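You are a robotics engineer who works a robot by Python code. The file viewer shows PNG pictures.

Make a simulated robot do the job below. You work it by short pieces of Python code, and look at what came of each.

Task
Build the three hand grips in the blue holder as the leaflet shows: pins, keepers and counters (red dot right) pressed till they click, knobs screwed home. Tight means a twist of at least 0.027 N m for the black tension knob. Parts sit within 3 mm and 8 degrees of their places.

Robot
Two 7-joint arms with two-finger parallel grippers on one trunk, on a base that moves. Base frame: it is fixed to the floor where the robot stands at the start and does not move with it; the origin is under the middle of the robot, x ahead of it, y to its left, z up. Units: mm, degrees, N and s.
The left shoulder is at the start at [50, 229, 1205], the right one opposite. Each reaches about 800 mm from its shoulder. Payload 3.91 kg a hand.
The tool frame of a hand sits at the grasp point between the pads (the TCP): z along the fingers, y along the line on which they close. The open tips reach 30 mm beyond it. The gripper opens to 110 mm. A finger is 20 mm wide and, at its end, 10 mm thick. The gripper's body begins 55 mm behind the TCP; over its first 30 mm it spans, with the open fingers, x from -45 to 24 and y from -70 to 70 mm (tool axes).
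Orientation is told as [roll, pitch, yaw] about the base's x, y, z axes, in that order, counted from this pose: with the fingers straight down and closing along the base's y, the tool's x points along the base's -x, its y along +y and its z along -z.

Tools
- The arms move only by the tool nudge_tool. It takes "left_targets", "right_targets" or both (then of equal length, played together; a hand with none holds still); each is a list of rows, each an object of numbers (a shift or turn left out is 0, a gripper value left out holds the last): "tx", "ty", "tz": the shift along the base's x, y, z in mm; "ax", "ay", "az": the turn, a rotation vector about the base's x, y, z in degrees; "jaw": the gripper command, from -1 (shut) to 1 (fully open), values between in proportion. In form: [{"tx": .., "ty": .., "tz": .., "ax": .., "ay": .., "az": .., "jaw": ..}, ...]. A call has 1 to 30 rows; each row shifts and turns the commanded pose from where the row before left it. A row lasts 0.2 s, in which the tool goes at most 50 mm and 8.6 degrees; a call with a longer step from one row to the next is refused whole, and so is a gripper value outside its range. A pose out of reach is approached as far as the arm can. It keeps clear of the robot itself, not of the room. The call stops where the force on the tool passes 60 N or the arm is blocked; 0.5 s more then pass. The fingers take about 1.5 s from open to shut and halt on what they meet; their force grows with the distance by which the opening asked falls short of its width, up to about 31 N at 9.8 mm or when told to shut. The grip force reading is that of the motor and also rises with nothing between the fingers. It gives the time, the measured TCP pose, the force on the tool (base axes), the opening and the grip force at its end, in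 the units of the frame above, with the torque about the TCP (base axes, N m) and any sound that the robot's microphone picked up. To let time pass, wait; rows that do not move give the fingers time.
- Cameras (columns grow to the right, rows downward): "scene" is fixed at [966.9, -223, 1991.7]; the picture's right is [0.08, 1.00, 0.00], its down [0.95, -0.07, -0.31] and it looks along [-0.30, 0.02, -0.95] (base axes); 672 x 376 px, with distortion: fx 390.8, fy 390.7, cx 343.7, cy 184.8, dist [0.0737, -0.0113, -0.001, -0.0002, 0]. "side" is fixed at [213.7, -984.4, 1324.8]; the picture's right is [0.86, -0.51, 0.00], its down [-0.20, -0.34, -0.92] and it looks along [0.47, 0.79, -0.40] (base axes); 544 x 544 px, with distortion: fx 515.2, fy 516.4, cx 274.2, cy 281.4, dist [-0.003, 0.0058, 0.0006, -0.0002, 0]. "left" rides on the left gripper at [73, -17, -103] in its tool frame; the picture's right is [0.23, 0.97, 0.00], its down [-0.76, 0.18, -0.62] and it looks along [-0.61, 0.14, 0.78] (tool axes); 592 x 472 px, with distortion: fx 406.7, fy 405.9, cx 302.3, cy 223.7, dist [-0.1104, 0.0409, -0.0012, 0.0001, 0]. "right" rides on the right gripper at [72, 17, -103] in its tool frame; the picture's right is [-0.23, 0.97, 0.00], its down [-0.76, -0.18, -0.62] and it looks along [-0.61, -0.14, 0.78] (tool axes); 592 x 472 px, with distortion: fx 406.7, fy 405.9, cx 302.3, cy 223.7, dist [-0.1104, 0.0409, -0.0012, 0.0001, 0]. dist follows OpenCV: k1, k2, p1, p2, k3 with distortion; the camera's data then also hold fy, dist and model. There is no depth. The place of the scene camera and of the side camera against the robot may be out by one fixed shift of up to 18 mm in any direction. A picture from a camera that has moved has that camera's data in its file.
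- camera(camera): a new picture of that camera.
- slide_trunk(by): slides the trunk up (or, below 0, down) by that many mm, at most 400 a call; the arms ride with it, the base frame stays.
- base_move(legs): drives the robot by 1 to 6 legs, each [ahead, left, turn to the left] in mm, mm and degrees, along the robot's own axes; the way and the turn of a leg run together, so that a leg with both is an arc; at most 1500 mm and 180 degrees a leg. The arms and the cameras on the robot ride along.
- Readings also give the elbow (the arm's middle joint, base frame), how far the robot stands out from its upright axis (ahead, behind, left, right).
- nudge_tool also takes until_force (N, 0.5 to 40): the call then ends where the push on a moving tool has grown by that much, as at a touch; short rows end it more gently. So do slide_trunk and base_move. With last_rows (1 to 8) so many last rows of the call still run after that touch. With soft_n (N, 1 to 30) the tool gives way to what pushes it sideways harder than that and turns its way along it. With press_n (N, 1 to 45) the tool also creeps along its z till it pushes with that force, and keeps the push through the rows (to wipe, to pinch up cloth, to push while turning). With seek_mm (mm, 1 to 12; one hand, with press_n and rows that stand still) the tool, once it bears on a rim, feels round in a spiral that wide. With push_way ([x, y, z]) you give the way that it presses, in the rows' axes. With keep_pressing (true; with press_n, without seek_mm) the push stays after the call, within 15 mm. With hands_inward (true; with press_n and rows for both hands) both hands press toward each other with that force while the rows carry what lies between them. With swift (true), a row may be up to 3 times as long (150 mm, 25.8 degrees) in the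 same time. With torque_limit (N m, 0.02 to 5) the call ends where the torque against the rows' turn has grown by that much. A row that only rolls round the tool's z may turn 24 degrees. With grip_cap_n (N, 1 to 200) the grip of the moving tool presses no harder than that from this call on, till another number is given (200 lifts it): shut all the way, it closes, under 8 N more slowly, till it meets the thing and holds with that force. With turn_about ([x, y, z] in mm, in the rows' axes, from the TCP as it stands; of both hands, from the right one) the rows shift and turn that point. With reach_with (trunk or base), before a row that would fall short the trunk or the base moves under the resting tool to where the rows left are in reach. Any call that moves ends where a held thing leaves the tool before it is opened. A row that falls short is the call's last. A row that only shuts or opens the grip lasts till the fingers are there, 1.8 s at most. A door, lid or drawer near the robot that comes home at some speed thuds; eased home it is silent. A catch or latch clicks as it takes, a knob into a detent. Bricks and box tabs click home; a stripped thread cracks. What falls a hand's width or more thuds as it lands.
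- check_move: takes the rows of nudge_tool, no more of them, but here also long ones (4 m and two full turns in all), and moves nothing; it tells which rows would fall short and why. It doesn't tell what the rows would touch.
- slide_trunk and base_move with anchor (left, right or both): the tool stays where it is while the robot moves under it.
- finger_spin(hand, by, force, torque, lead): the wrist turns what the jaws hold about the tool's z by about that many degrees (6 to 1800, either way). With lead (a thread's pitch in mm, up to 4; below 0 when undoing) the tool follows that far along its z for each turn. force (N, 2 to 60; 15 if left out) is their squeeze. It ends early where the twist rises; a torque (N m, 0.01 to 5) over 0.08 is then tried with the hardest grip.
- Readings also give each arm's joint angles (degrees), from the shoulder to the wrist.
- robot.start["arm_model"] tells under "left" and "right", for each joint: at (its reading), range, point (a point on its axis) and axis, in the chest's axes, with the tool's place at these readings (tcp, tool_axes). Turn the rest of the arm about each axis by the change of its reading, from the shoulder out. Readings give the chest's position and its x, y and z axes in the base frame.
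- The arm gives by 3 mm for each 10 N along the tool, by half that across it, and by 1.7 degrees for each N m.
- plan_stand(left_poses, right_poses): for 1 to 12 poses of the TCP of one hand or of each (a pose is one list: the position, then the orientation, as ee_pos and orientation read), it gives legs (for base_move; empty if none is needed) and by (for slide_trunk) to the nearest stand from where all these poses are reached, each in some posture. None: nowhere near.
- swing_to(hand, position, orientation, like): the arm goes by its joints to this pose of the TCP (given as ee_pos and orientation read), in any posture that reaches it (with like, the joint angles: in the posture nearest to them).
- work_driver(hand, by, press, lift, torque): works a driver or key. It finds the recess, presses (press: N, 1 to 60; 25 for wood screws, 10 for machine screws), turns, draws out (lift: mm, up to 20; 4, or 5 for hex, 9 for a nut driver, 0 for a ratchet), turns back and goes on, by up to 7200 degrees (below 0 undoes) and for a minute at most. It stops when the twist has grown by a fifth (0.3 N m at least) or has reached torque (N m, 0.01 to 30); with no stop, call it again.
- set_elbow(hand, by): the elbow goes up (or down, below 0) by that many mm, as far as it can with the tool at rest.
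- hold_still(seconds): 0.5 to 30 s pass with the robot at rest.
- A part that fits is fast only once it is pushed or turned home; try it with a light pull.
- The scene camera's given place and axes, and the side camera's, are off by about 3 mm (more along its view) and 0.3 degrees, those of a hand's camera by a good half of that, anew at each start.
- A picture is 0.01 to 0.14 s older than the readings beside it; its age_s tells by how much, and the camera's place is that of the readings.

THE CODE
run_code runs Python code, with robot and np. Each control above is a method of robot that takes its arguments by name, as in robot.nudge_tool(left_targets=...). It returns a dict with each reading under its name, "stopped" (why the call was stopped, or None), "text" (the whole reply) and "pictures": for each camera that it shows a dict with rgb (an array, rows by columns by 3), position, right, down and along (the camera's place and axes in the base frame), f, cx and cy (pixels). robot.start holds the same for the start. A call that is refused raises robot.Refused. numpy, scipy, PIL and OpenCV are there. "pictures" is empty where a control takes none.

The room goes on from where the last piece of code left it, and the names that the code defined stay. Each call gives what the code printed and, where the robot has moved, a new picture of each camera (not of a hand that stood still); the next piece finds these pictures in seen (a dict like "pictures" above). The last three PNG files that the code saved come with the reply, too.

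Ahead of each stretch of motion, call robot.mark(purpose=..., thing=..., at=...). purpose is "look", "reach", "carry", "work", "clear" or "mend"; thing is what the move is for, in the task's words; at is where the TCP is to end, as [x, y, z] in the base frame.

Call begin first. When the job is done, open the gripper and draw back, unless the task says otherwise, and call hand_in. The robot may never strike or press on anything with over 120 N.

Request:
begin()

```text
The code runs in /workdir/runs/start0.
time_s: 0.0
left_ee_pos: [351.6, -3.8, 1200.2]
left_orientation: [-0.1, 0.0, 0.1]
left_wrist_force: [-0.1, -0.2, -0.4]
left_moment: [0.02, -0.02, 0.0]
left_grip_width: 110.2
left_grip_force: 0.0
left_joint angles: [118.4, 15.7, -86.7, 99.9, -61.1, 95.6, -93.5]
left_elbow: [316.2, 294.9, 1348.4]
right_ee_pos: [289.8, -383.1, 1116.1]
right_orientation: [0.0, -0.1, 0.0]
right_wrist_force: [-0.1, -0.2, -0.2]
right_moment: [0.03, 0.0, 0.0]
right_grip_width: 110.2
right_grip_force: 0.1
right_joint angles: [42.7, 98.1, -24.1, 128.2, -73.4, 100.9, -144.8]
right_elbow: [40.6, -540.3, 1244.4]
trunk travel left (down, up): [-425.0, 78.0]
robot x, y, heading: [-1.4, 1.1, -0.1]
stands out: [398.0, 295.0, 344.0, 603.0]
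chest position: [-0.2, -0.2, 1204.8]
chest axes: [[1.0, 0.0, 0.0], [0.0, 1.0, 0.0], [0.0, 0.0, 1.0]]
at 0 s; pictures: scene, right, left, side
```

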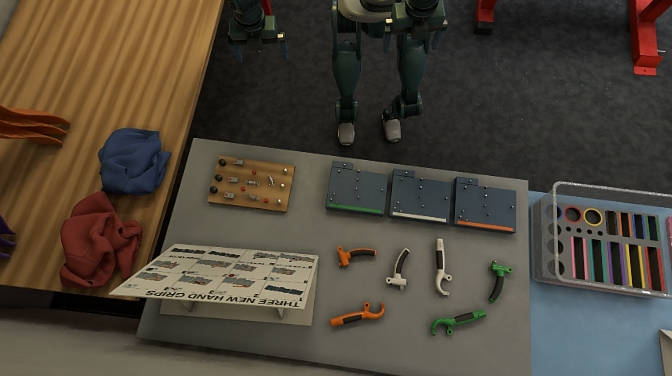

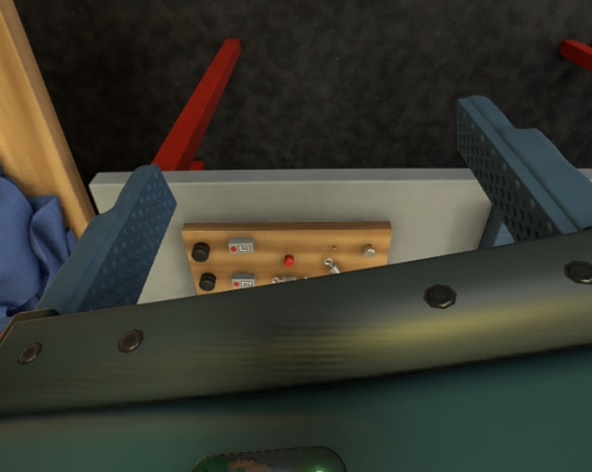

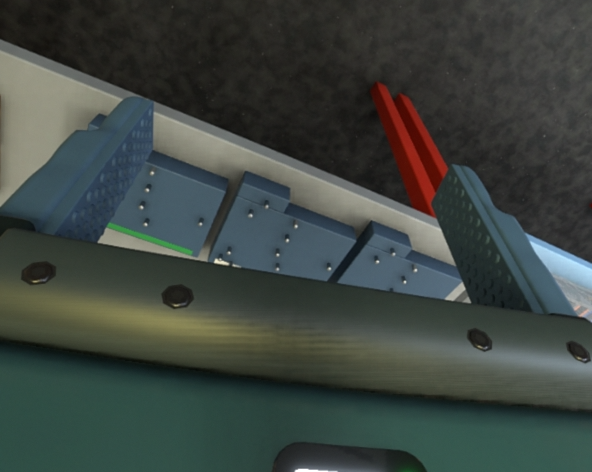

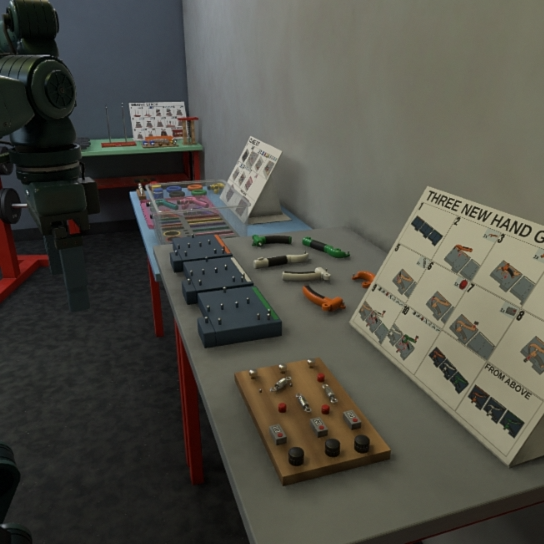

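```python
import cv2, json
from PIL import Image
print(robot.start.keys())
for k,v in robot.start['pictures'].items():
    print(k,{a:(b if a!='rgb' else b.shape) for a,b in v.items()})
print(robot.start['arm_model'])
def crop(img,box,s,name):
    im=Image.fromarray(img[box[1]:box[3],box[0]:box[2]])
    im=im.resize((int(im.width*s),int(im.height*s)),Image.BICUBIC); im.save(name); return im
P=robot.start['pictures']
crop(P['scene']['rgb'],(100,230,330,330),6,'a.png')
crop(P['side']['rgb'],(340,170,544,480),4,'b.png')
crop(P['scene']['rgb'],(190,140,540,350),4,'c.png')
```

```text
dict_keys(['stopped', 'text', 'time_s', 'left_ee_pos', 'left_orientation', 'left_wrist_force', 'left_moment', 'left_grip_width', 'left_grip_force', 'left_joint angles', 'left_elbow', 'right_ee_pos', 'right_orientation', 'right_wrist_force', 'right_moment', 'right_grip_width', 'right_grip_force', 'right_joint angles', 'right_elbow', 'trunk travel left (down, up)', 'robot x, y, heading', 'stands out', 'chest position', 'chest axes', 'pictures', 'arm_model'])
scene {'position': array([ 966.9, -223. , 1991.7]), 'right': array([0.0787, 0.9969, 0.    ]), 'down': array([ 0.9492, -0.075 , -0.3055]), 'along': array([-0.3045,  0.024 , -0.9522]), 'f': 390.8, 'cx': 343.7, 'cy': 184.8, 'fy': 390.7, 'dist': array([ 0.0737, -0.0113, -0.001 , -0.0002,  0.    ]), 'model': 'radial', 'age_s': 0.025, 'rgb': (376, 672, 3)}
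right {'position': array([ 217.3, -366.8, 1219.8]), 'right': array([0.2271, 0.9739, 0.0011]), 'down': array([ 0.7616, -0.1783,  0.623 ]), 'along': array([ 0.6069, -0.1406, -0.7822]), 'f': 406.7, 'cx': 302.3, 'cy': 223.7, 'fy': 405.9, 'dist': array([-1.104e-01,  4.090e-02, -1.200e-03,  1.000e-04,  0.000e+00]), 'model': 'radial', 'age_s': 0.043, 'rgb': (472, 592, 3)}
left {'position': array([ 281. ,  -18.8, 1303.2]), 'right': array([-2.287e-01,  9.735e-01, -4.000e-04]), 'down': array([0.7611, 0.179 , 0.6235]), 'along': array([ 0.607 ,  0.1423, -0.7818]), 'f': 406.7, 'cx': 302.3, 'cy': 223.7, 'fy': 405.9, 'dist': array([-1.104e-01,  4.090e-02, -1.200e-03,  1.000e-04,  0.000e+00]), 'model': 'radial', 'age_s': 0.035, 'rgb': (472, 592, 3)}
side {'position': array([ 213.7, -984.4, 1324.8]), 'right': array([ 0.8601, -0.5101,  0.    ]), 'down': array([-0.2018, -0.3402, -0.9184]), 'along': array([ 0.4685,  0.79  , -0.3956]), 'f': 515.2, 'cx': 274.2, 'cy': 281.4, 'fy': 516.4, 'dist': array([-0.003 ,  0.0058,  0.0006, -0.0002,  0.    ]), 'model': 'radial', 'age_s': 0.046, 'rgb': (544, 544, 3)}
{'left': {'at': [118.39, 15.7, -86.66, 99.88, -61.06, 95.6, -93.49], 'range': [[-66.0, 170.0], [-23.0, 147.0], [-147.0, 147.0], [2.0, 144.0], [-164.0, 164.0], [-115.0, 115.0], [-172.0, 172.0]], 'point': [[50.0, 164.6, 0.0], [50.0, 229.0, 0.0], [128.8, 254.2, 42.6], [316.7, 293.7, 145.5], [340.0, 200.3, 164.6], [352.6, -2.3, 184.7], [352.6, -2.3, 129.7]], 'axis': [[0.0, -1.0, 0.0], [-0.4755, 0.0, 0.8797], [-0.8469, -0.2706, -0.4577], [0.4886, -0.0562, -0.8707], [-0.0614, 0.9932, -0.0985], [0.9981, 0.0617, 0.0004], [-0.0004, 0.001, 1.0]], 'slides': [False, False, False, False, False, False, False], 'tcp': [352.7, -2.5, -5.3], 'tool_axes': [[-1.0, -0.0009, -0.0004], [-0.0009, 1.0, -0.001], [0.0004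, -0.001, -1.0]]}, 'right': {'at': [42.72, 98.13, -24.1, 128.19, -73.37, 100.9, -144.76], 'range': [[-66.0, 170.0], [-23.0, 147.0], [-147.0, 147.0], [2.0, 144.0], [-164.0, 164.0], [-115.0, 115.0], [-172.0, 172.0]], 'point': [[50.0, -164.6, 0.0], [50.0, -229.0, 0.0], [41.1, -321.1, 9.7], [39.2, -537.0, 38.7], [126.3, -498.9, 62.4], [289.9, -383.3, 101.0], [289.9, -383.3, 46.0]], 'axis': [[0.0, -1.0, 0.0], [-0.7346, 0.0, -0.6785], [-0.0959, -0.99, 0.1039], [-0.3131, 0.1291, 0.9409], [0.802, 0.5666, 0.1892], [-0.5771, 0.8167, 0.0001], [0.0, 0.0002, -1.0]], 'slides': [False, False, False, False, False, False, False], 'tcp': [289.9, -383.3, -89.0], 'tool_axes': [[-1.0, 0.0, 0.0], [0.0, 1.0, 0.0002], [0.0, 0.0002, -1.0]]}}
at 0 s; pictures: a.png, b.png, c.png
```

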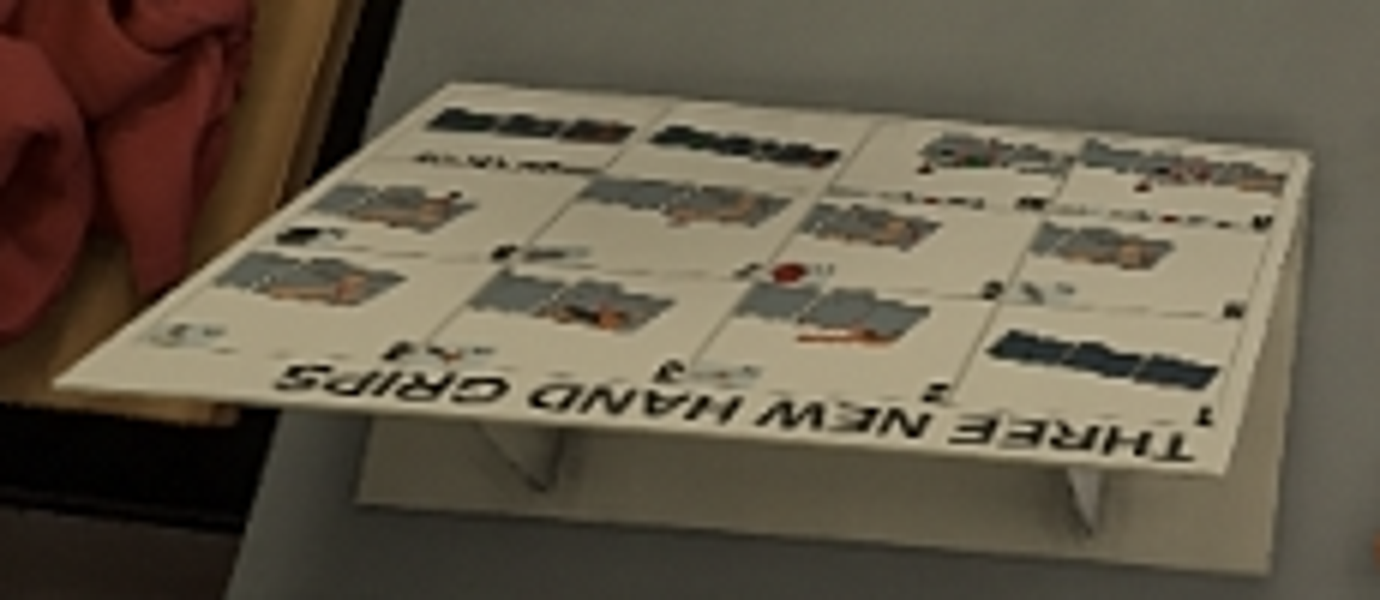

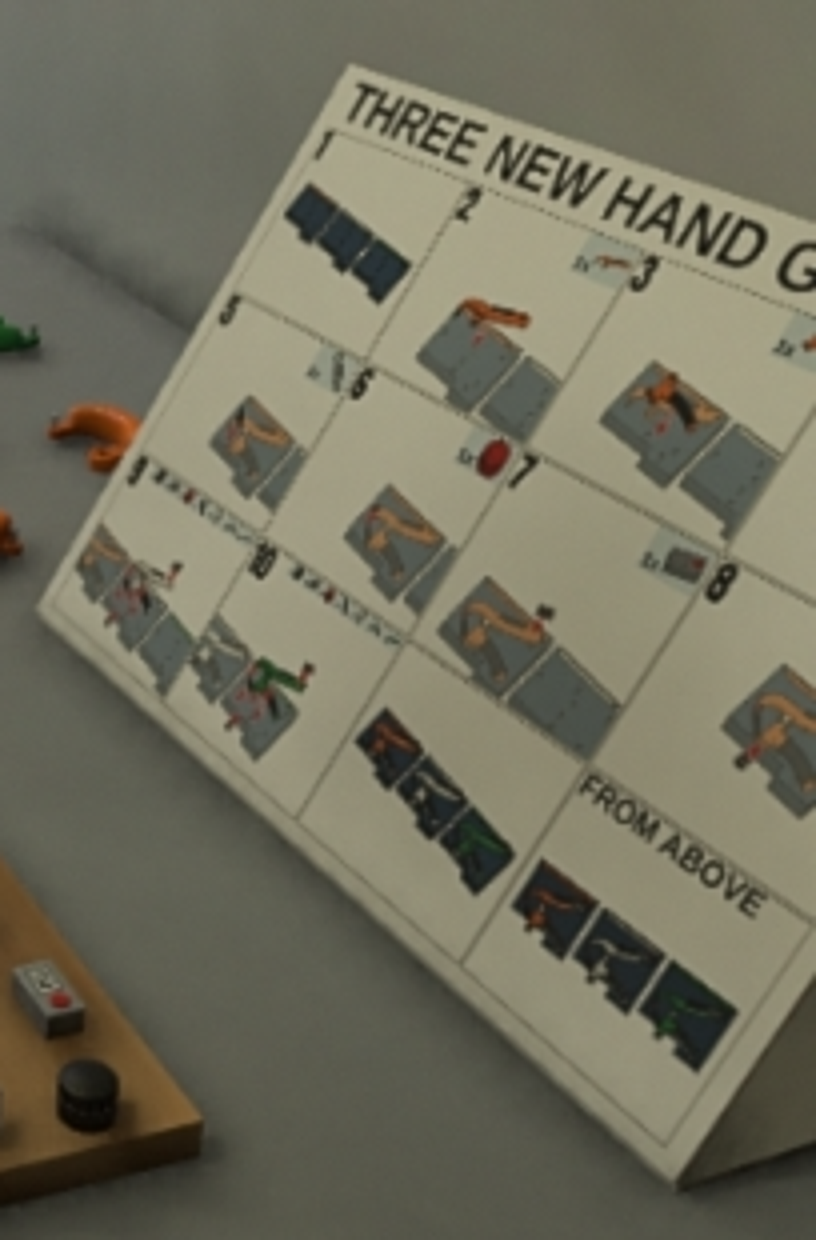

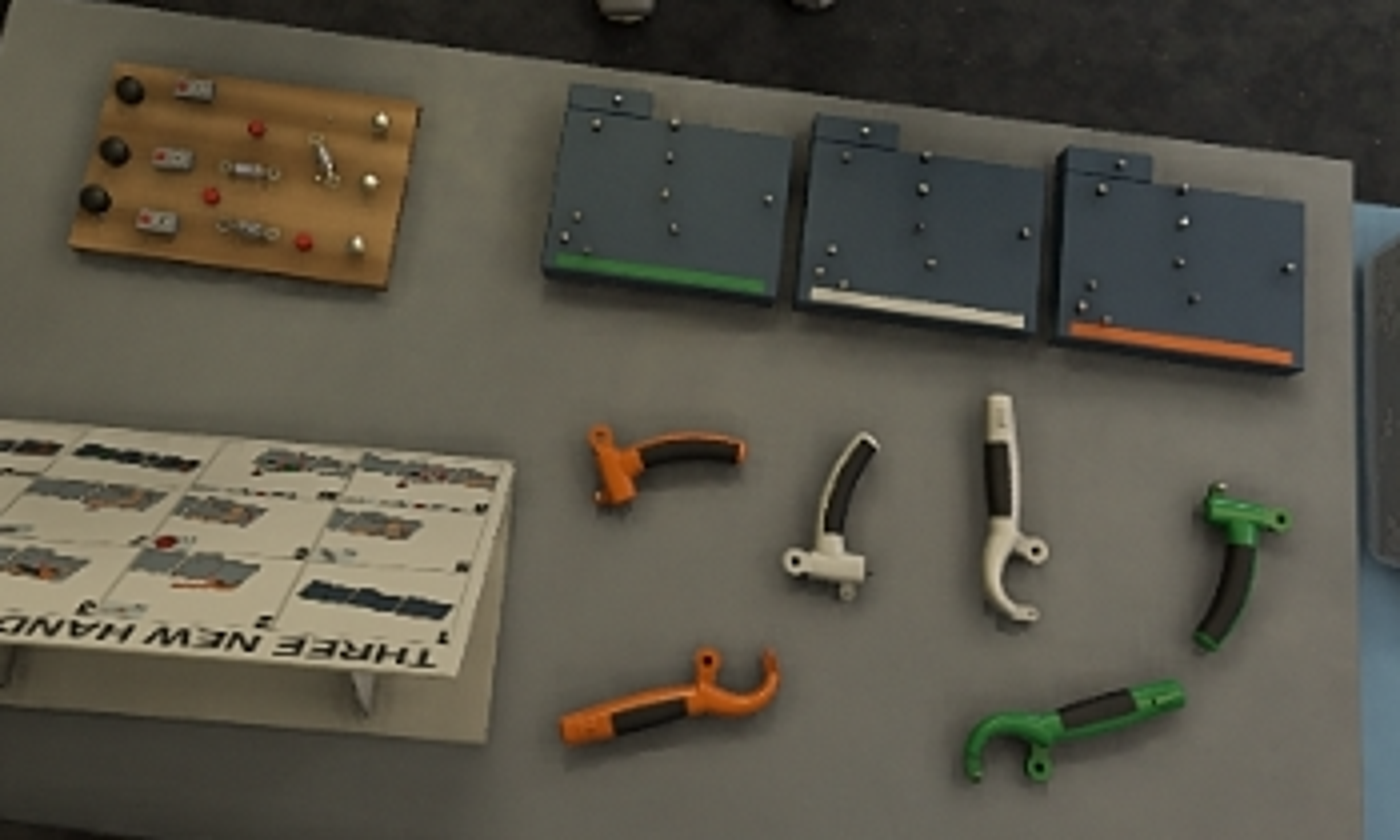

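```python
from scipy.spatial.transform import Rotation as Rot
from scipy.optimize import least_squares
np.set_printoptions(precision=2,suppress=True,linewidth=160)
def K(c): return np.array([[c['f'],0,c['cx']],[0,c.get('fy',c['f']),c['cy']],[0,0,1.]])
def Rc(c):
    M=np.array([c['right'],c['down'],c['along']],float)
    u,s,vt=np.linalg.svd(M); return u@vt
def ray(c,uv):
    p=cv2.undistortPointsIter(np.array(uv,float).reshape(-1,1,2),K(c),np.array(c['dist'],float),None,None,(3,50,1e-9)).reshape(-1,2)
    d=np.c_[p,np.ones(len(p))]@Rc(c); d/=np.linalg.norm(d,axis=1)[:,None]
    return d[0] if np.ndim(uv)==1 else d
def proj(c,X):
    X=np.array(X,float); Y=(X.reshape(-1,3)-c['position'])@Rc(c).T
    p,_=cv2.projectPoints(Y,np.zeros(3),np.zeros(3),K(c),np.array(c['dist'],float))
    p=p.reshape(-1,2); return p[0] if X.ndim==1 else p
def onz(c,uv,z):
    d=ray(c,uv); o=np.array(c['position'])
    if d.ndim==1: return o+d*(z-o[2])/d[2]
    return o+d*((z-o[2])/d[:,2])[:,None]
def tri(*obs):
    A=np.zeros((3,3));b=np.zeros(3)
    for c,uv in obs:
        d=ray(c,uv);M=np.eye(3)-np.outer(d,d);A+=M;b+=M@c['position']
    X=np.linalg.solve(A,b)
    return X,[np.round(proj(c,X)-uv,1) for c,uv in obs]
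S=P['scene'];D=P['side'];R0=P['right'];L0=P['left']
print('leaf BL',tri((S,(318.3,255.5)),(D,(349.5,322))))
print('leaf BR',tri((S,(174.5,244)),(D,(509.5,466))))
print('leaf TL',tri((S,(304,309)),(D,(427,186.5))))
print('board',tri((S,(208,201)),(D,(390,451))))
print('board',tri((S,(218.7,156)),(D,(283,476)),(R0,(182,229))))
print('board',tri((S,(295,166.5)),(D,(235,375)),(R0,(391,228))))
print('board',tri((S,(286.5,212)),(D,(319,357))))
print('table',tri((S,(193,138.5)),(R0,(90,184))))
print('knob',tri((S,(222.3,162.3)),(D,(296,453)),(R0,(200,250))))
crop(D['rgb'],(160,220,400,490),5,'a.png')
crop(L0['rgb'],(90,130,480,320),3.5,'b.png')
crop(R0['rgb'],(170,210,400,300),6,'c.png')
```

```text
leaf BL (array([ 807.35, -282.46,  846.35]), [array([ 0.7, -0.9]), array([1.6, 0.2])])
leaf BR (array([ 740.12, -696.14,  843.54]), [array([ 0.6, -0.4]), array([1.6, 0.1])])
leaf TL (array([ 954.2 , -305.71, 1104.97]), [array([ 0.9, -1. ]), array([1.5, 0. ])])
board (array([ 619.8 , -602.64,  851.  ]), [array([ 0.5, -0.4]), array([1.4, 0.2])])
board (array([ 475.86, -571.79,  853.77]), [array([ 0.7, -0.9]), array([3.4, 0.1]), array([-0.3, -0.7])])
board (array([ 528.43, -336.45,  851.54]), [array([ 1.2, -0.8]), array([ 2.8, -1.6]), array([-3.2, -2.5])])
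board (array([ 672.08, -369.12,  854.13]), [array([ 0.7, -0.9]), array([1.9, 0.4])])
table (array([ 403.81, -661.78,  833.73]), [array([-0.1, -0. ]), array([ 0.2, -0. ])])
knob (array([ 503.01, -557.27,  865.73]), [array([ 0.6, -0.8]), array([2.6, 0.4]), array([-0.1, -0.2])])
at 0 s; pictures: a.png, b.png, c.png
```

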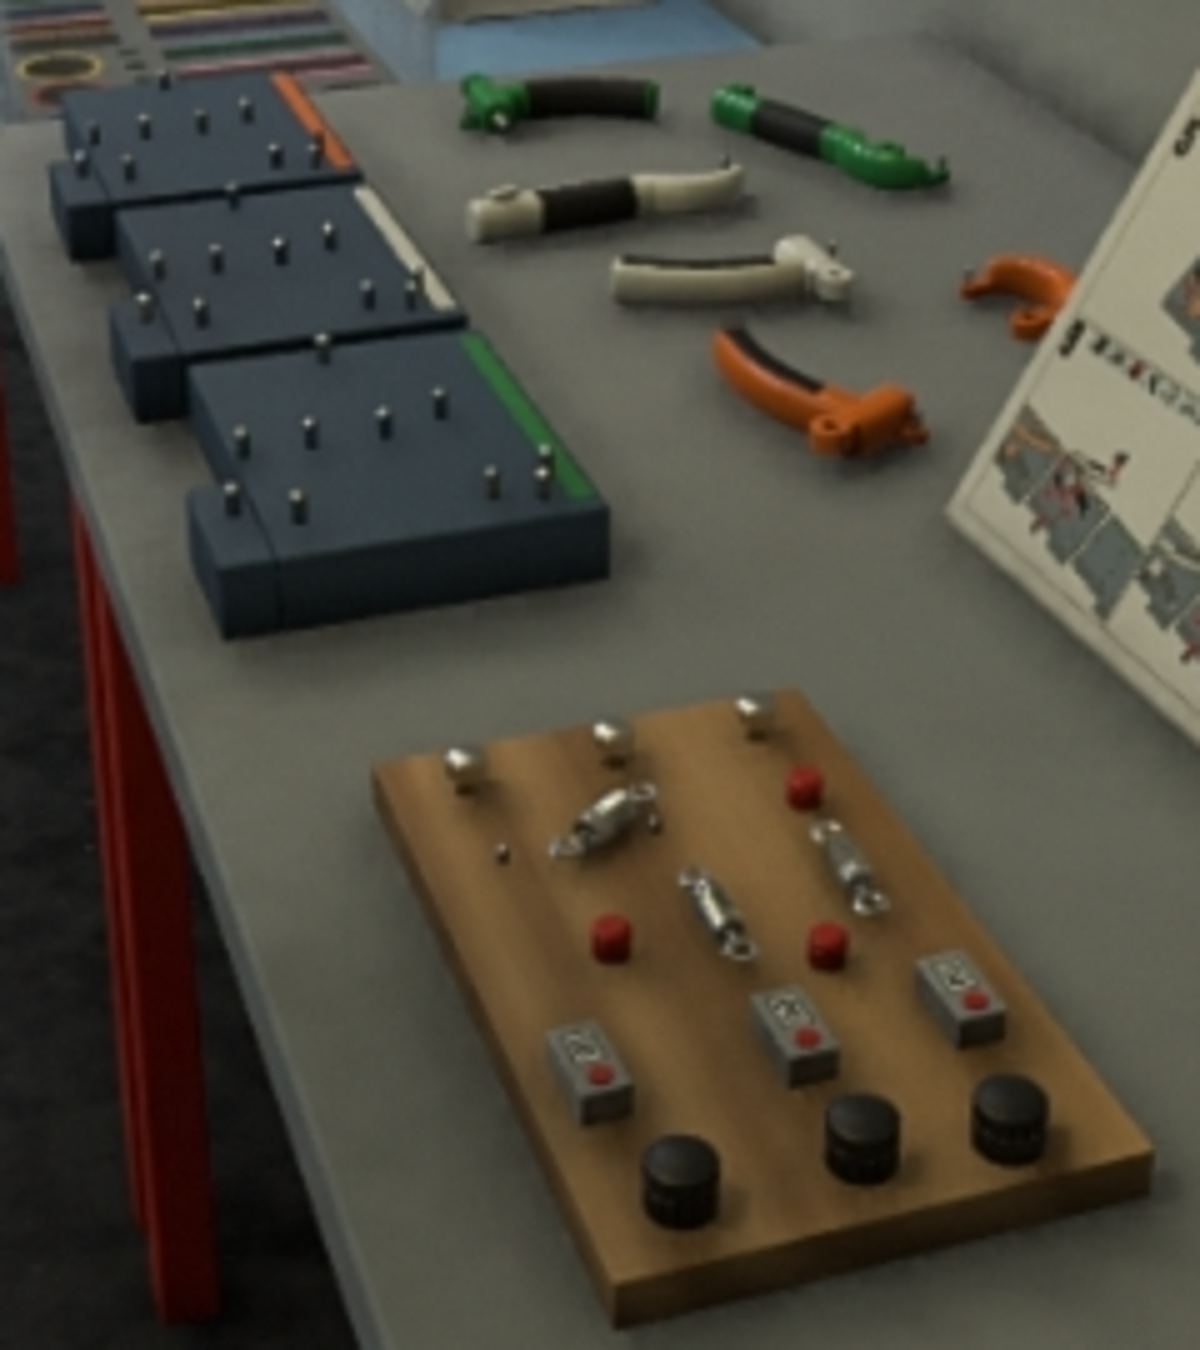

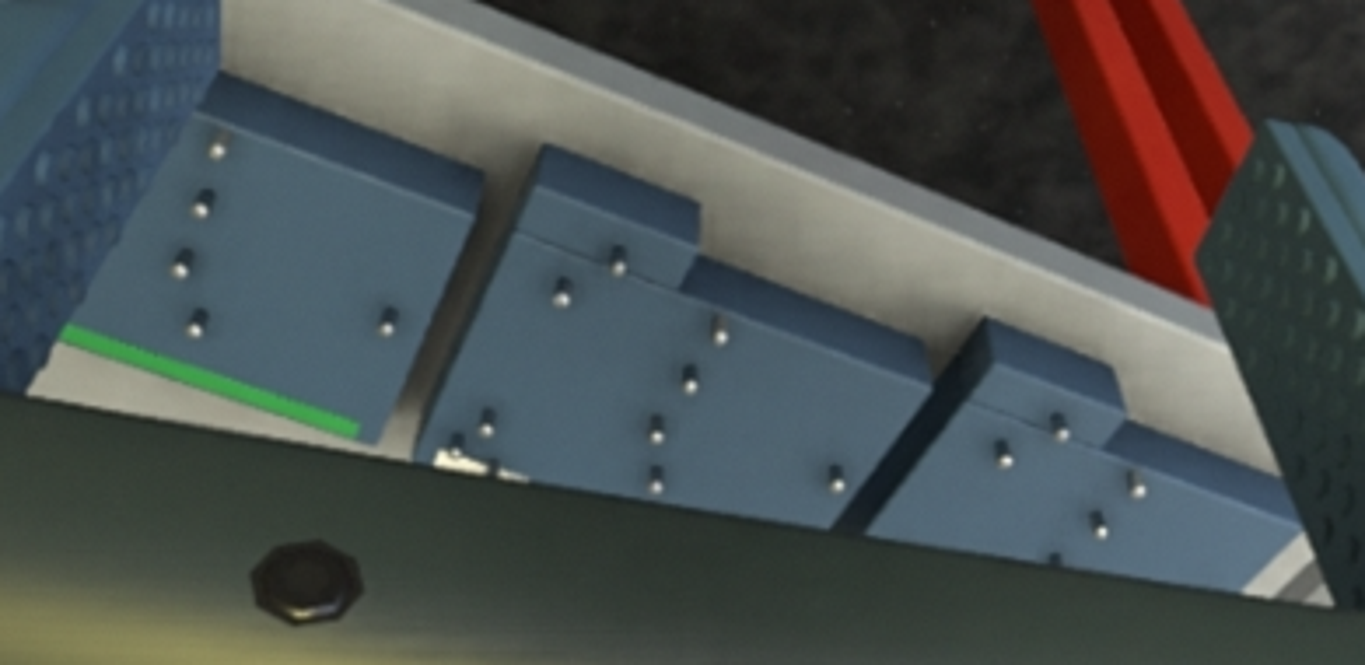

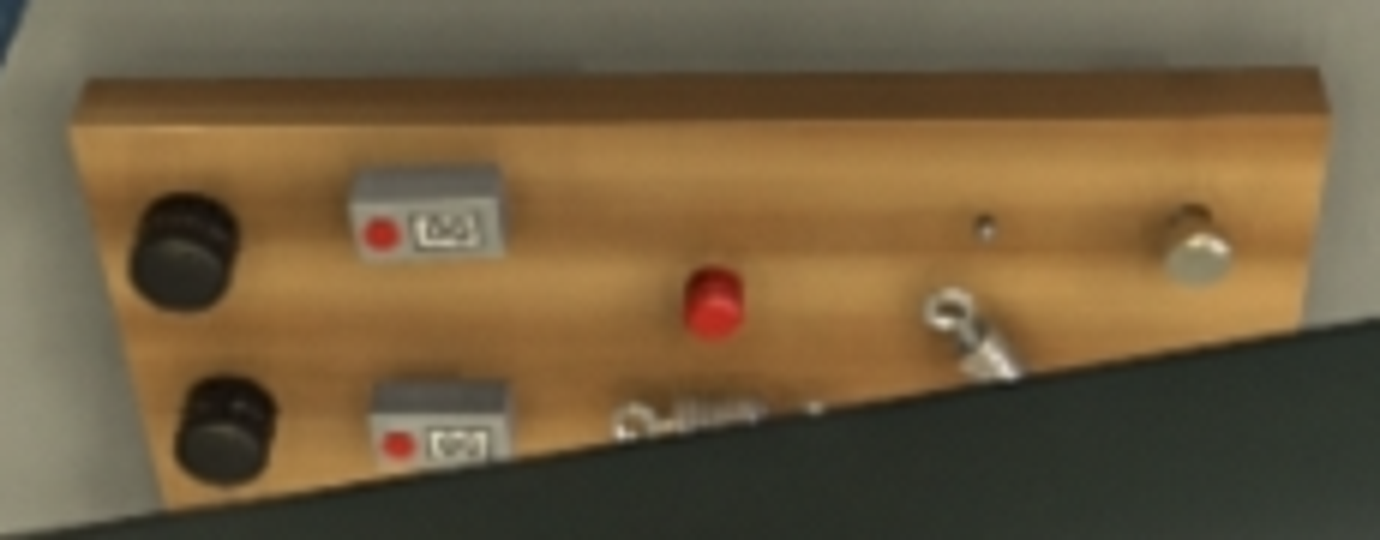

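```python
R00=np.diag([-1.,1,-1])
def RM(o): return Rot.from_euler('xyz',o,degrees=True).as_matrix()@R00
def OR(R): return Rot.from_matrix(R@R00.T).as_euler('xyz',degrees=True)
def camtool(st,h):
    c=st['pictures'][h];R=RM(st[h+'_orientation']);p=np.array(st[h+'_ee_pos'])
    return R.T@(c['position']-p), Rc(c)@R
CT={h:camtool(robot.start,h) for h in('left','right')}
print(CT)
def camat(h,p,o):
    R=RM(o);c=dict(P[h]);c['position']=np.array(p)+R@CT[h][0];M=CT[h][1]@R.T
    c['right'],c['down'],c['along']=M;return c
print(onz(S,[(193,138.5),(528,180),(137,337)],835))
def ortho(c,z,x0,x1,y0,y1,s,name=None,grid=50):
    xs=np.arange(x1,x0,-1/s);ys=np.arange(y1,y0,-1/s)
    X,Y=np.meshgrid(xs,ys,indexing='ij')
    uv=proj(c,np.c_[X.ravel(),Y.ravel(),np.full(X.size,z)]).reshape(X.shape+(2,)).astype(np.float32)
    im=cv2.remap(c['rgb'],uv[...,0],uv[...,1],cv2.INTER_CUBIC)
    if grid:
        for x in np.arange(np.ceil(x0/grid)*grid,x1,grid):
            r=int(round((x1-x)*s));cv2.line(im,(0,r),(12,r),(255,255,0),1);cv2.putText(im,'%d'%x,(14,r+4),0,0.4,(255,255,0),1)
            for y in np.arange(np.ceil(y0/grid)*grid,y1,grid):
                q=int(round((y1-y)*s));cv2.drawMarker(im,(q,r),(255,255,0),cv2.MARKER_CROSS,5,1)
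        for y in np.arange(np.ceil(y0/grid)*grid,y1,grid):
            q=int(round((y1-y)*s));cv2.putText(im,'%d'%y,(q-14,12),0,0.4,(255,255,0),1)
    if name: Image.fromarray(im).save(name)
    return im
ortho(S,850,380,1100,-700,420,1.3,'a.png')
BL=np.array([807,-282,846.]);BR=np.array([740,-696,844.]);TL=np.array([954,-306,1105.]);TR=BR+TL-BL
ctr=(BL+TR)/2;n=np.cross(BR-BL,TL-BL);n/=np.linalg.norm(n);print(ctr,n)
for d in(330,380):
  for pitch in(-25,-32,-38):
    o=[0,pitch,-2];cp=ctr+n*d;p=cp-RM(o)@CT['right'][0]
    print(d,pitch,p,proj(camat('right',p,o),[BL,BR,TL,TR]).ravel())
```

```text
{'left': (array([  70.63,  -15.06, -102.97]), array([[ 0.23,  0.97, -0.  ],
       [-0.76,  0.18, -0.62],
       [-0.61,  0.14,  0.78]])), 'right': (array([  72.32,   16.3 , -103.83]), array([[-0.23,  0.97, -0.  ],
       [-0.76, -0.18, -0.62],
       [-0.61, -0.14,  0.78]]))}
[[ 404.54 -661.11  835.  ]
 [ 626.39  372.11  835.  ]
 [ 983.31 -783.34  835.  ]]
[ 847.  -501.   974.5] [-0.86  0.14  0.5 ]
330 -25 [ 673.27 -476.18 1075.48] [542.65  -7.91  46.16  58.38 576.36 345.96  97.39 398.58]
330 -32 [ 680.19 -476.42 1089.29] [543.94 -72.92  17.88   5.55 560.38 292.12  96.97 351.73]
330 -38 [ 684.75 -476.58 1101.72] [ 549.71 -138.98  -14.43  -46.35  549.09  247.83   94.14  313.28]
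380 -25 [ 630.46 -469.37 1100.4 ] [513.32  18.83  78.92  75.95 544.2  328.32 122.85 375.27]
380 -32 [ 637.38 -469.62 1114.21] [511.28 -42.23  55.08  24.73 530.37 275.62 120.44 328.78]
380 -38 [ 641.94 -469.78 1126.65] [ 512.22 -101.71   28.96  -23.94  520.35  231.83  116.18  290.32]
at 0 s; pictures: a.png
```

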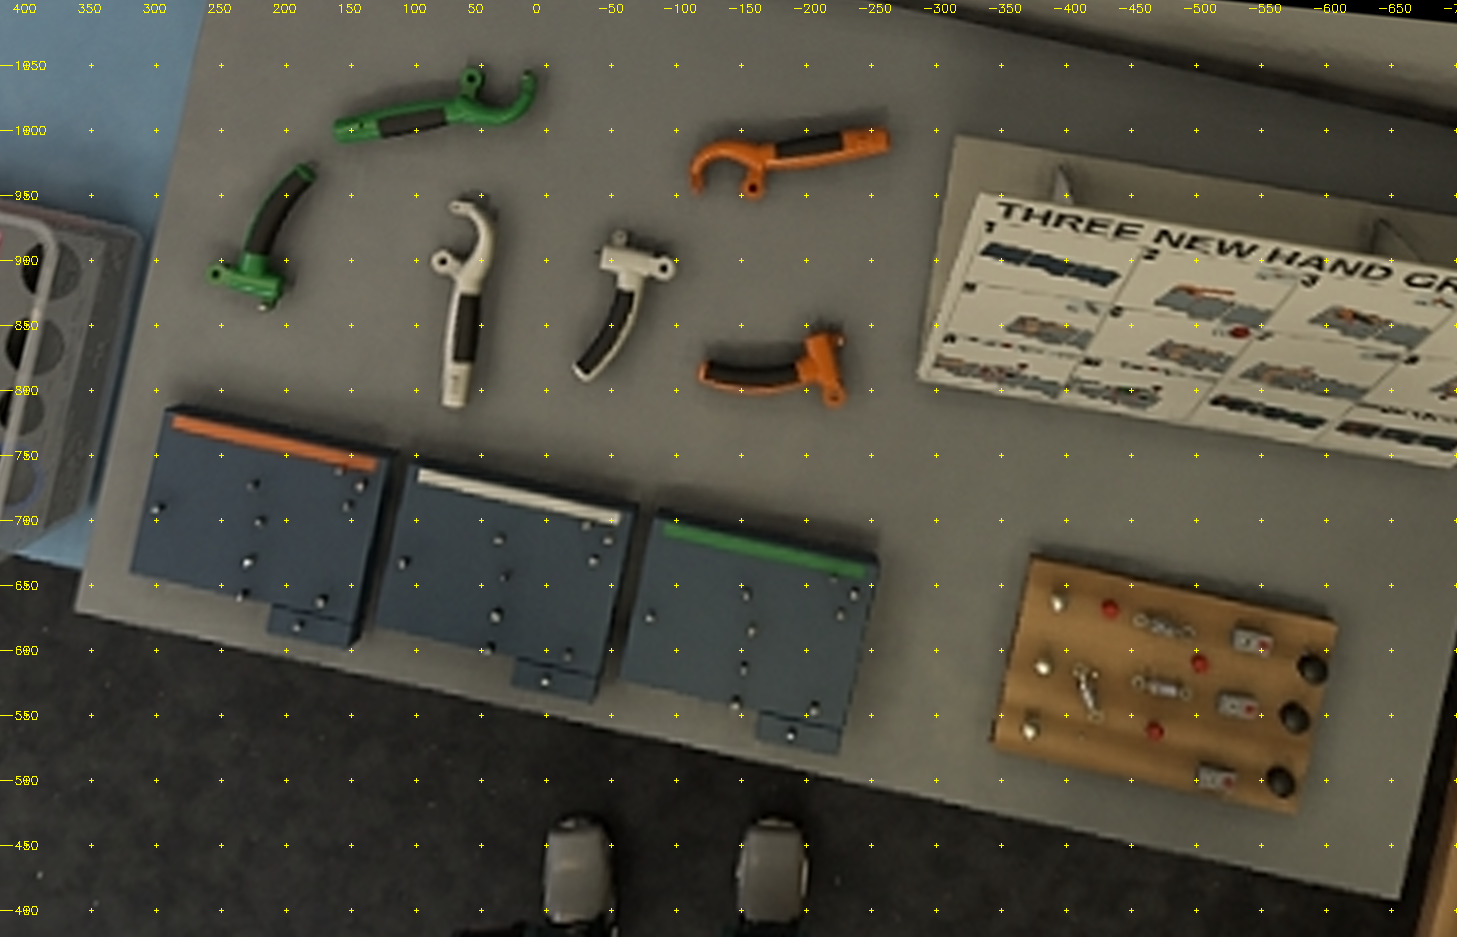

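```python
ST=dict(robot.start)
LOG=[]
def upd(r):
    for k,v in r.items():
        if k!='pictures': ST[k]=v
    return r
def pose(h): return np.array(ST[h+'_ee_pos'],float),RM(ST[h+'_orientation'])
def asR(o): return np.array(o,float) if np.ndim(o)==2 else RM(o)
def rows_for(h,wps,v=42,w=8.0,jaw=None,n=None,start=None,ease=True,blend=0.0):
    """wps: list of (pos, orient or None[, jaw]); piecewise path, timed by the larger of shift and turn"""
    p0,R0_=start if start is not None else pose(h)
    ps=[p0];Rs=[R0_];js=[None]
    for wp in wps:
        ps.append(np.array(wp[0],float) if wp[0] is not None else ps[-1]);Rs.append(asR(wp[1]) if wp[1] is not None else Rs[-1]);js.append(wp[2] if len(wp)>2 else None)
    rv=[Rot.from_matrix(Rs[i+1]@Rs[i].T).as_rotvec(degrees=True) for i in range(len(wps))]
    L=np.array([max(np.linalg.norm(ps[i+1]-ps[i])/v,np.linalg.norm(rv[i])/w,1e-6) for i in range(len(wps))])
    cum=np.r_[0,np.cumsum(L)];T=cum[-1]
    if n is None: n=int(np.ceil(T))+(1 if ease else 0)
    n=max(n,1)
    wt=np.ones(n)
    if ease and n>=3: wt[0]=0.6;wt[-1]=0.4
    s=np.cumsum(wt)/wt.sum()*T
    rows=[];pp,RR=p0,R0_
    for si in s:
        i=min(np.searchsorted(cum,si-1e-9)-1,len(wps)-1);i=max(i,0);f=(si-cum[i])/L[i]
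        p=ps[i]+f*(ps[i+1]-ps[i]);R=Rot.from_rotvec(rv[i]*f,degrees=True).as_matrix()@Rs[i]
        d=p-pp;a=Rot.from_matrix(R@RR.T).as_rotvec(degrees=True)
        row=dict(tx=float(d[0]),ty=float(d[1]),tz=float(d[2]),ax=float(a[0]),ay=float(a[1]),az=float(a[2]))
        if js[i+1] is not None: row['jaw']=float(js[i+1])
        elif jaw is not None: row['jaw']=float(jaw)
        rows.append(row);pp,RR=p,R
    return rows
def show(r,h):
    print(h,'t',r['time_s'],'pos',r[h+'_ee_pos'],'ori',r[h+'_orientation'],'F',r[h+'_wrist_force'],'M',r[h+'_moment'],'w',r[h+'_grip_width'],'gf',r[h+'_grip_force'],'stop',r['stopped'])
    known=('time_s','left_','right_','trunk travel','robot x','stands out','chest ')
    ex=[l for l in r['text'].split('\n') if l.strip() and not l.startswith(known)]
    if ex: print('   ',' | '.join(ex))
def nud(h,rows,**kw):
    r=upd(robot.nudge_tool(**{h+'_targets':rows},**kw));show(r,h);return r
def go(h,wps,v=42,w=8.0,jaw=None,n=None,ease=True,**kw):
    rows=rows_for(h,wps,v,w,jaw,n,ease=ease)
    r=None
    while rows:
        r=nud(h,rows[:30],**kw);rows=rows[30:]
        if r['stopped']: break
    return r
def chk(h,wps):
    rows=rows_for(h,wps,v=1e4,w=90,ease=False,n=None) if False else None
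    p,R=pose(h);rows=[]
    for wp in wps:
        p1=np.array(wp[0],float);R1=asR(wp[1]);a=Rot.from_matrix(R1@R.T).as_rotvec(degrees=True);d=p1-p
        rows.append(dict(tx=float(d[0]),ty=float(d[1]),tz=float(d[2]),ax=float(a[0]),ay=float(a[1]),az=float(a[2])));p,R=p1,R1
    r=robot.check_move(**{h+'_targets':rows});print(r['text']);return r
def cam(n): return robot.camera(camera=n)['pictures'][n]
def J(wmm): return float(np.clip(wmm/55.-1,-1,1))
chk('right',[([440,-450,1070],[0,0,0]),([650,-470,1100],[0,-26,2])])
for o in([0,-26,2],[5,-26,2],[-5,-26,2],[0,-26,6]):
    print(o,proj(camat('right',[650,-470,1100],o),[BL,BR,TL,TR]).ravel())
print(proj(camat('right',[470,-450,1070],[0,0,0]),[[620,-603,851],[476,-572,851],[528,-336,851],[672,-369,851]]).ravel())
```

```text
right hand would fall short: row 2 (row 2: joint 7 at its end (1 is at the shoulder); short by 84.0 mm and 10.0 degrees; another posture of the arm reaches the last pose; with reach_with the robot looks for a place from which the rows are in reach)
[0, -26, 2] [503.2    9.61  44.11  44.8  523.12 325.25  84.51 368.79]
[5, -26, 2] [469.01  12.45  10.25  58.25 505.77 316.84  67.68 391.8 ]
[-5, -26, 2] [539.49   7.43  76.54  32.29 540.55 335.15 101.59 347.88]
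[0, -26, 6] [488.    23.29  25.44  31.85 497.99 330.78  56.54 368.23]
[189.91 222.74 157.15  79.73 457.1   76.26 425.18 220.71]
at 0 s; pictures: scene, side
```

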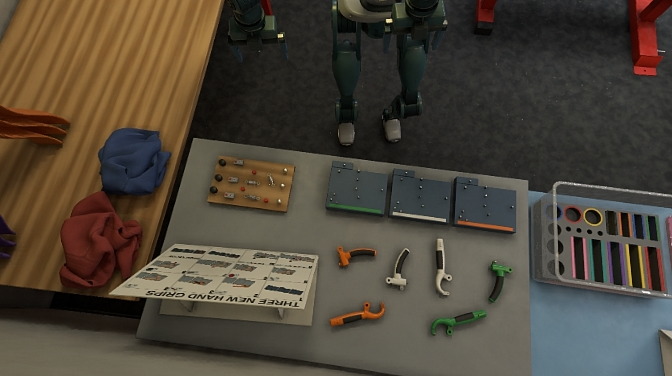

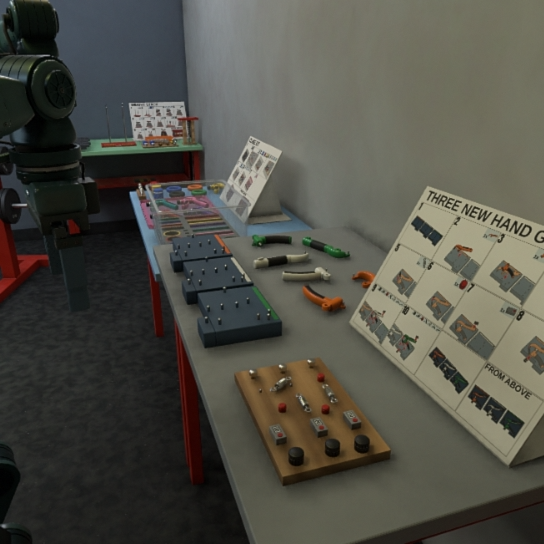

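```python
AM=robot.start['arm_model']
def fk(h,q,full=False):
    m=AM[h];R=np.eye(3);t=np.zeros(3);pts=[];axs=[]
    for i in range(7):
        a=np.array(m['axis'][i]);a=a/np.linalg.norm(a);p=np.array(m['point'][i])
        pts.append(R@p+t);axs.append(R@a)
        Ri=Rot.from_rotvec(a*np.radians(q[i]-m['at'][i])).as_matrix()
        t=R@(p-Ri@p)+t;R=R@Ri
    pos=R@np.array(m['tcp'])+t;Rt=R@np.array(m['tool_axes']).T
    return (pos,Rt,np.array(pts),np.array(axs)) if full else (pos,Rt)
for h in AM:
    pt=np.array(AM[h]['point']);print(h,np.linalg.norm(pt[3]-pt[1]),np.linalg.norm(pt[5]-pt[3]),np.linalg.norm(np.array(AM[h]['tcp'])-pt[5]))
    print(fk(h,np.zeros(7),True))
print('feet',onz(S,[(345,144),(394,143)],40))
for p,o in (([650,-410,1100],[0,-26,-10]),([640,-400,1100],[0,-26,-12]),([640,-400,1100],[-6,-26,-14]),([630,-370,1100],[0,-25,-18])):
    print(p,o,proj(camat('right',p,o),[BL,BR,TL,TR]).ravel())
    chk('right',[([470,-410,1070],[0,0,-10]),(p,o)])
```

```text
left 310.620717274299 300.7348499924809 190.00013157890183
(array([  50.11,  228.95, -800.05]), array([[-1., -0., -0.],
       [-0.,  1.,  0.],
       [ 0.,  0., -1.]]), array([[  50.  ,  164.6 ,    0.  ],
       [  50.  ,  229.  ,    0.  ],
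       [  50.01,  229.02,  -93.06],
       [  69.99,  229.05, -309.98],
       [  50.  ,  229.05, -406.06],
       [  50.01,  228.98, -610.05],
       [  50.07,  229.  , -665.05]]), array([[ 0., -1.,  0.],
       [ 1.,  0.,  0.],
       [ 0., -0.,  1.],
       [ 0., -1., -0.],
       [-0., -0.,  1.],
       [ 0., -1., -0.],
       [ 0., -0.,  1.]]))
right 310.60961028274704 300.5918661574195 190.0
(array([  50.15, -229.04, -799.89]), array([[-1.,  0., -0.],
       [ 0.,  1., -0.],
       [ 0., -0., -1.]]), array([[  50.  , -164.6 ,    0.  ],
       [  50.  , -229.  ,    0.  ],
       [  50.05, -229.01,  -93.04],
       [  70.1 , -229.01, -309.96],
       [  50.14, -228.96, -405.88],
       [  50.14, -228.99, -609.89],
       [  50.15, -228.99, -664.89]]), array([[ 0., -1.,  0.],
       [-1.,  0., -0.],
       [ 0.,  0., -1.],
       [ 0., -1., -0.],
       [ 0., -0., -1.],
       [ 0., -1.,  0.],
       [-0., -0., -1.]]))
feet [[ 111.67 -148.44   40.  ]
 [ 127.03  116.69   40.  ]]
[650, -410, 1100] [0, -26, -10] [477.17 -14.14  53.71  96.93 534.16 319.05 116.87 374.93]
every row is in reach
[640, -400, 1100] [0, -26, -12] [472.41  -6.75  65.45 110.69 534.25 320.05 130.17 376.35]
every row is in reach
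[640, -400, 1100] [-6, -26, -14] [521.56 -17.77 111.09  98.56 569.73 331.14 161.41 355.3 ]
every row is in reach
[630, -370, 1100] [0, -25, -18] [458.98   4.5   89.06 142.09 539.89 324.9  157.27 384.02]
every row is in reach
at 0 s; pictures: scene, side
```

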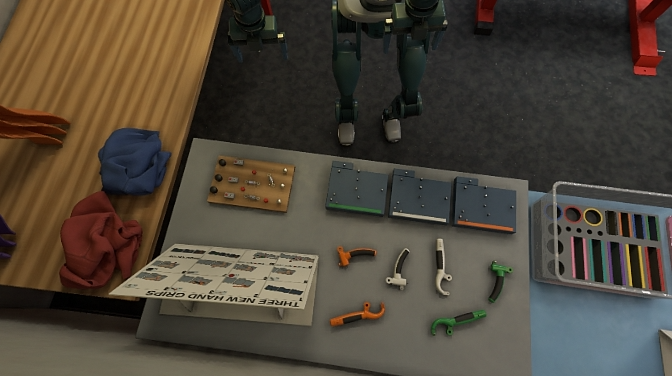

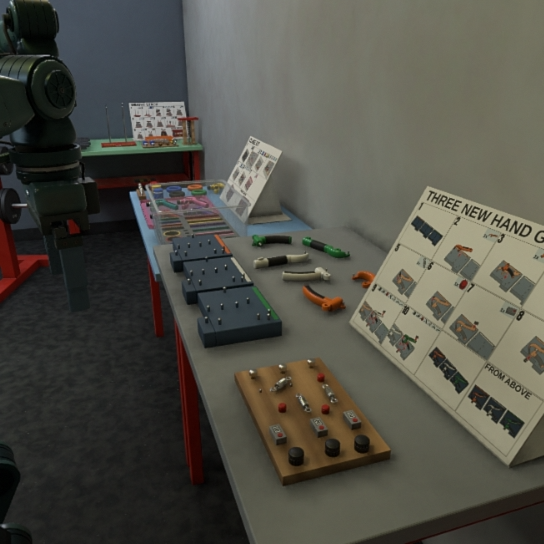

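```python
PIC={}
robot.mark(purpose='look',thing='leaflet and parts board',at=[650,-425,1100])
r=go('right',[([490,-425,1050],[0,0,-10])])
PIC['board0']=cam('right')
r=go('right',[([650,-425,1100],[0,-30,-10])])
PIC['leaf0']=cam('right')
print(r['text'])
Image.fromarray(PIC['board0']['rgb']).resize((1184,944),Image.BICUBIC).save('a.png')
Image.fromarray(PIC['leaf0']['rgb'][::-1,::-1]).resize((1776,1416),Image.BICUBIC).save('b.png')
```

```text
right t 1.9 pos [490.1, -426.2, 1049.8] ori [0.1, 0.2, -9.8] F [-0.1, -0.3, -0.6] M [0.0, 0.03, 0.0] w 110.2 gf 0.1 stop None
    right joints allow a turn about the tool's z of: [320.0, -20.0]
right t 3.4 pos [649.9, -424.8, 1100.9] ori [0.1, -30.2, -10.2] F [-0.5, -0.5, 0.4] M [-0.01, -0.02, -0.01] w 110.2 gf 0.1 stop None
    right joints allow a turn about the tool's z of: [350.0, -10.0]
time_s: 3.4
left_ee_pos: [351.5, -3.9, 1200.3]
left_orientation: [0.0, 0.0, 0.0]
left_wrist_force: [0.1, -0.5, -0.7]
left_moment: [0.01, 0.03, 0.0]
left_grip_width: 110.2
left_grip_force: 0.0
left_joint angles: [118.3, 15.7, -86.8, 100.1, -61.2, 95.4, -93.4]
left_elbow: [317.1, 291.9, 1350.9]
right_ee_pos: [649.9, -424.8, 1100.9]
right_orientation: [0.1, -30.2, -10.2]
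right_wrist_force: [-0.5, -0.5, 0.4]
right_moment: [-0.01, -0.02, -0.01]
right_grip_width: 110.2
right_grip_force: 0.1
right_joint angles: [78.5, 46.6, -55.5, 63.1, -120.3, 80.8, -159.9]
right_elbow: [273.0, -442.7, 1173.6]
right joints allow a turn about the tool's z of: [350.0, -10.0]
trunk travel left (down, up): [-425.0, 78.0]
robot x, y, heading: [-1.4, 1.1, -0.1]
stands out: [685.0, 295.0, 344.0, 513.0]
chest position: [-1.9, 0.4, 1206.8]
chest axes: [[1.0, 0.0, 0.0001], [0.0, 1.0, 0.0001], [-0.0001, -0.0001, 1.0]]
at 3 s; pictures: scene, right, side, a.png, b.png
```

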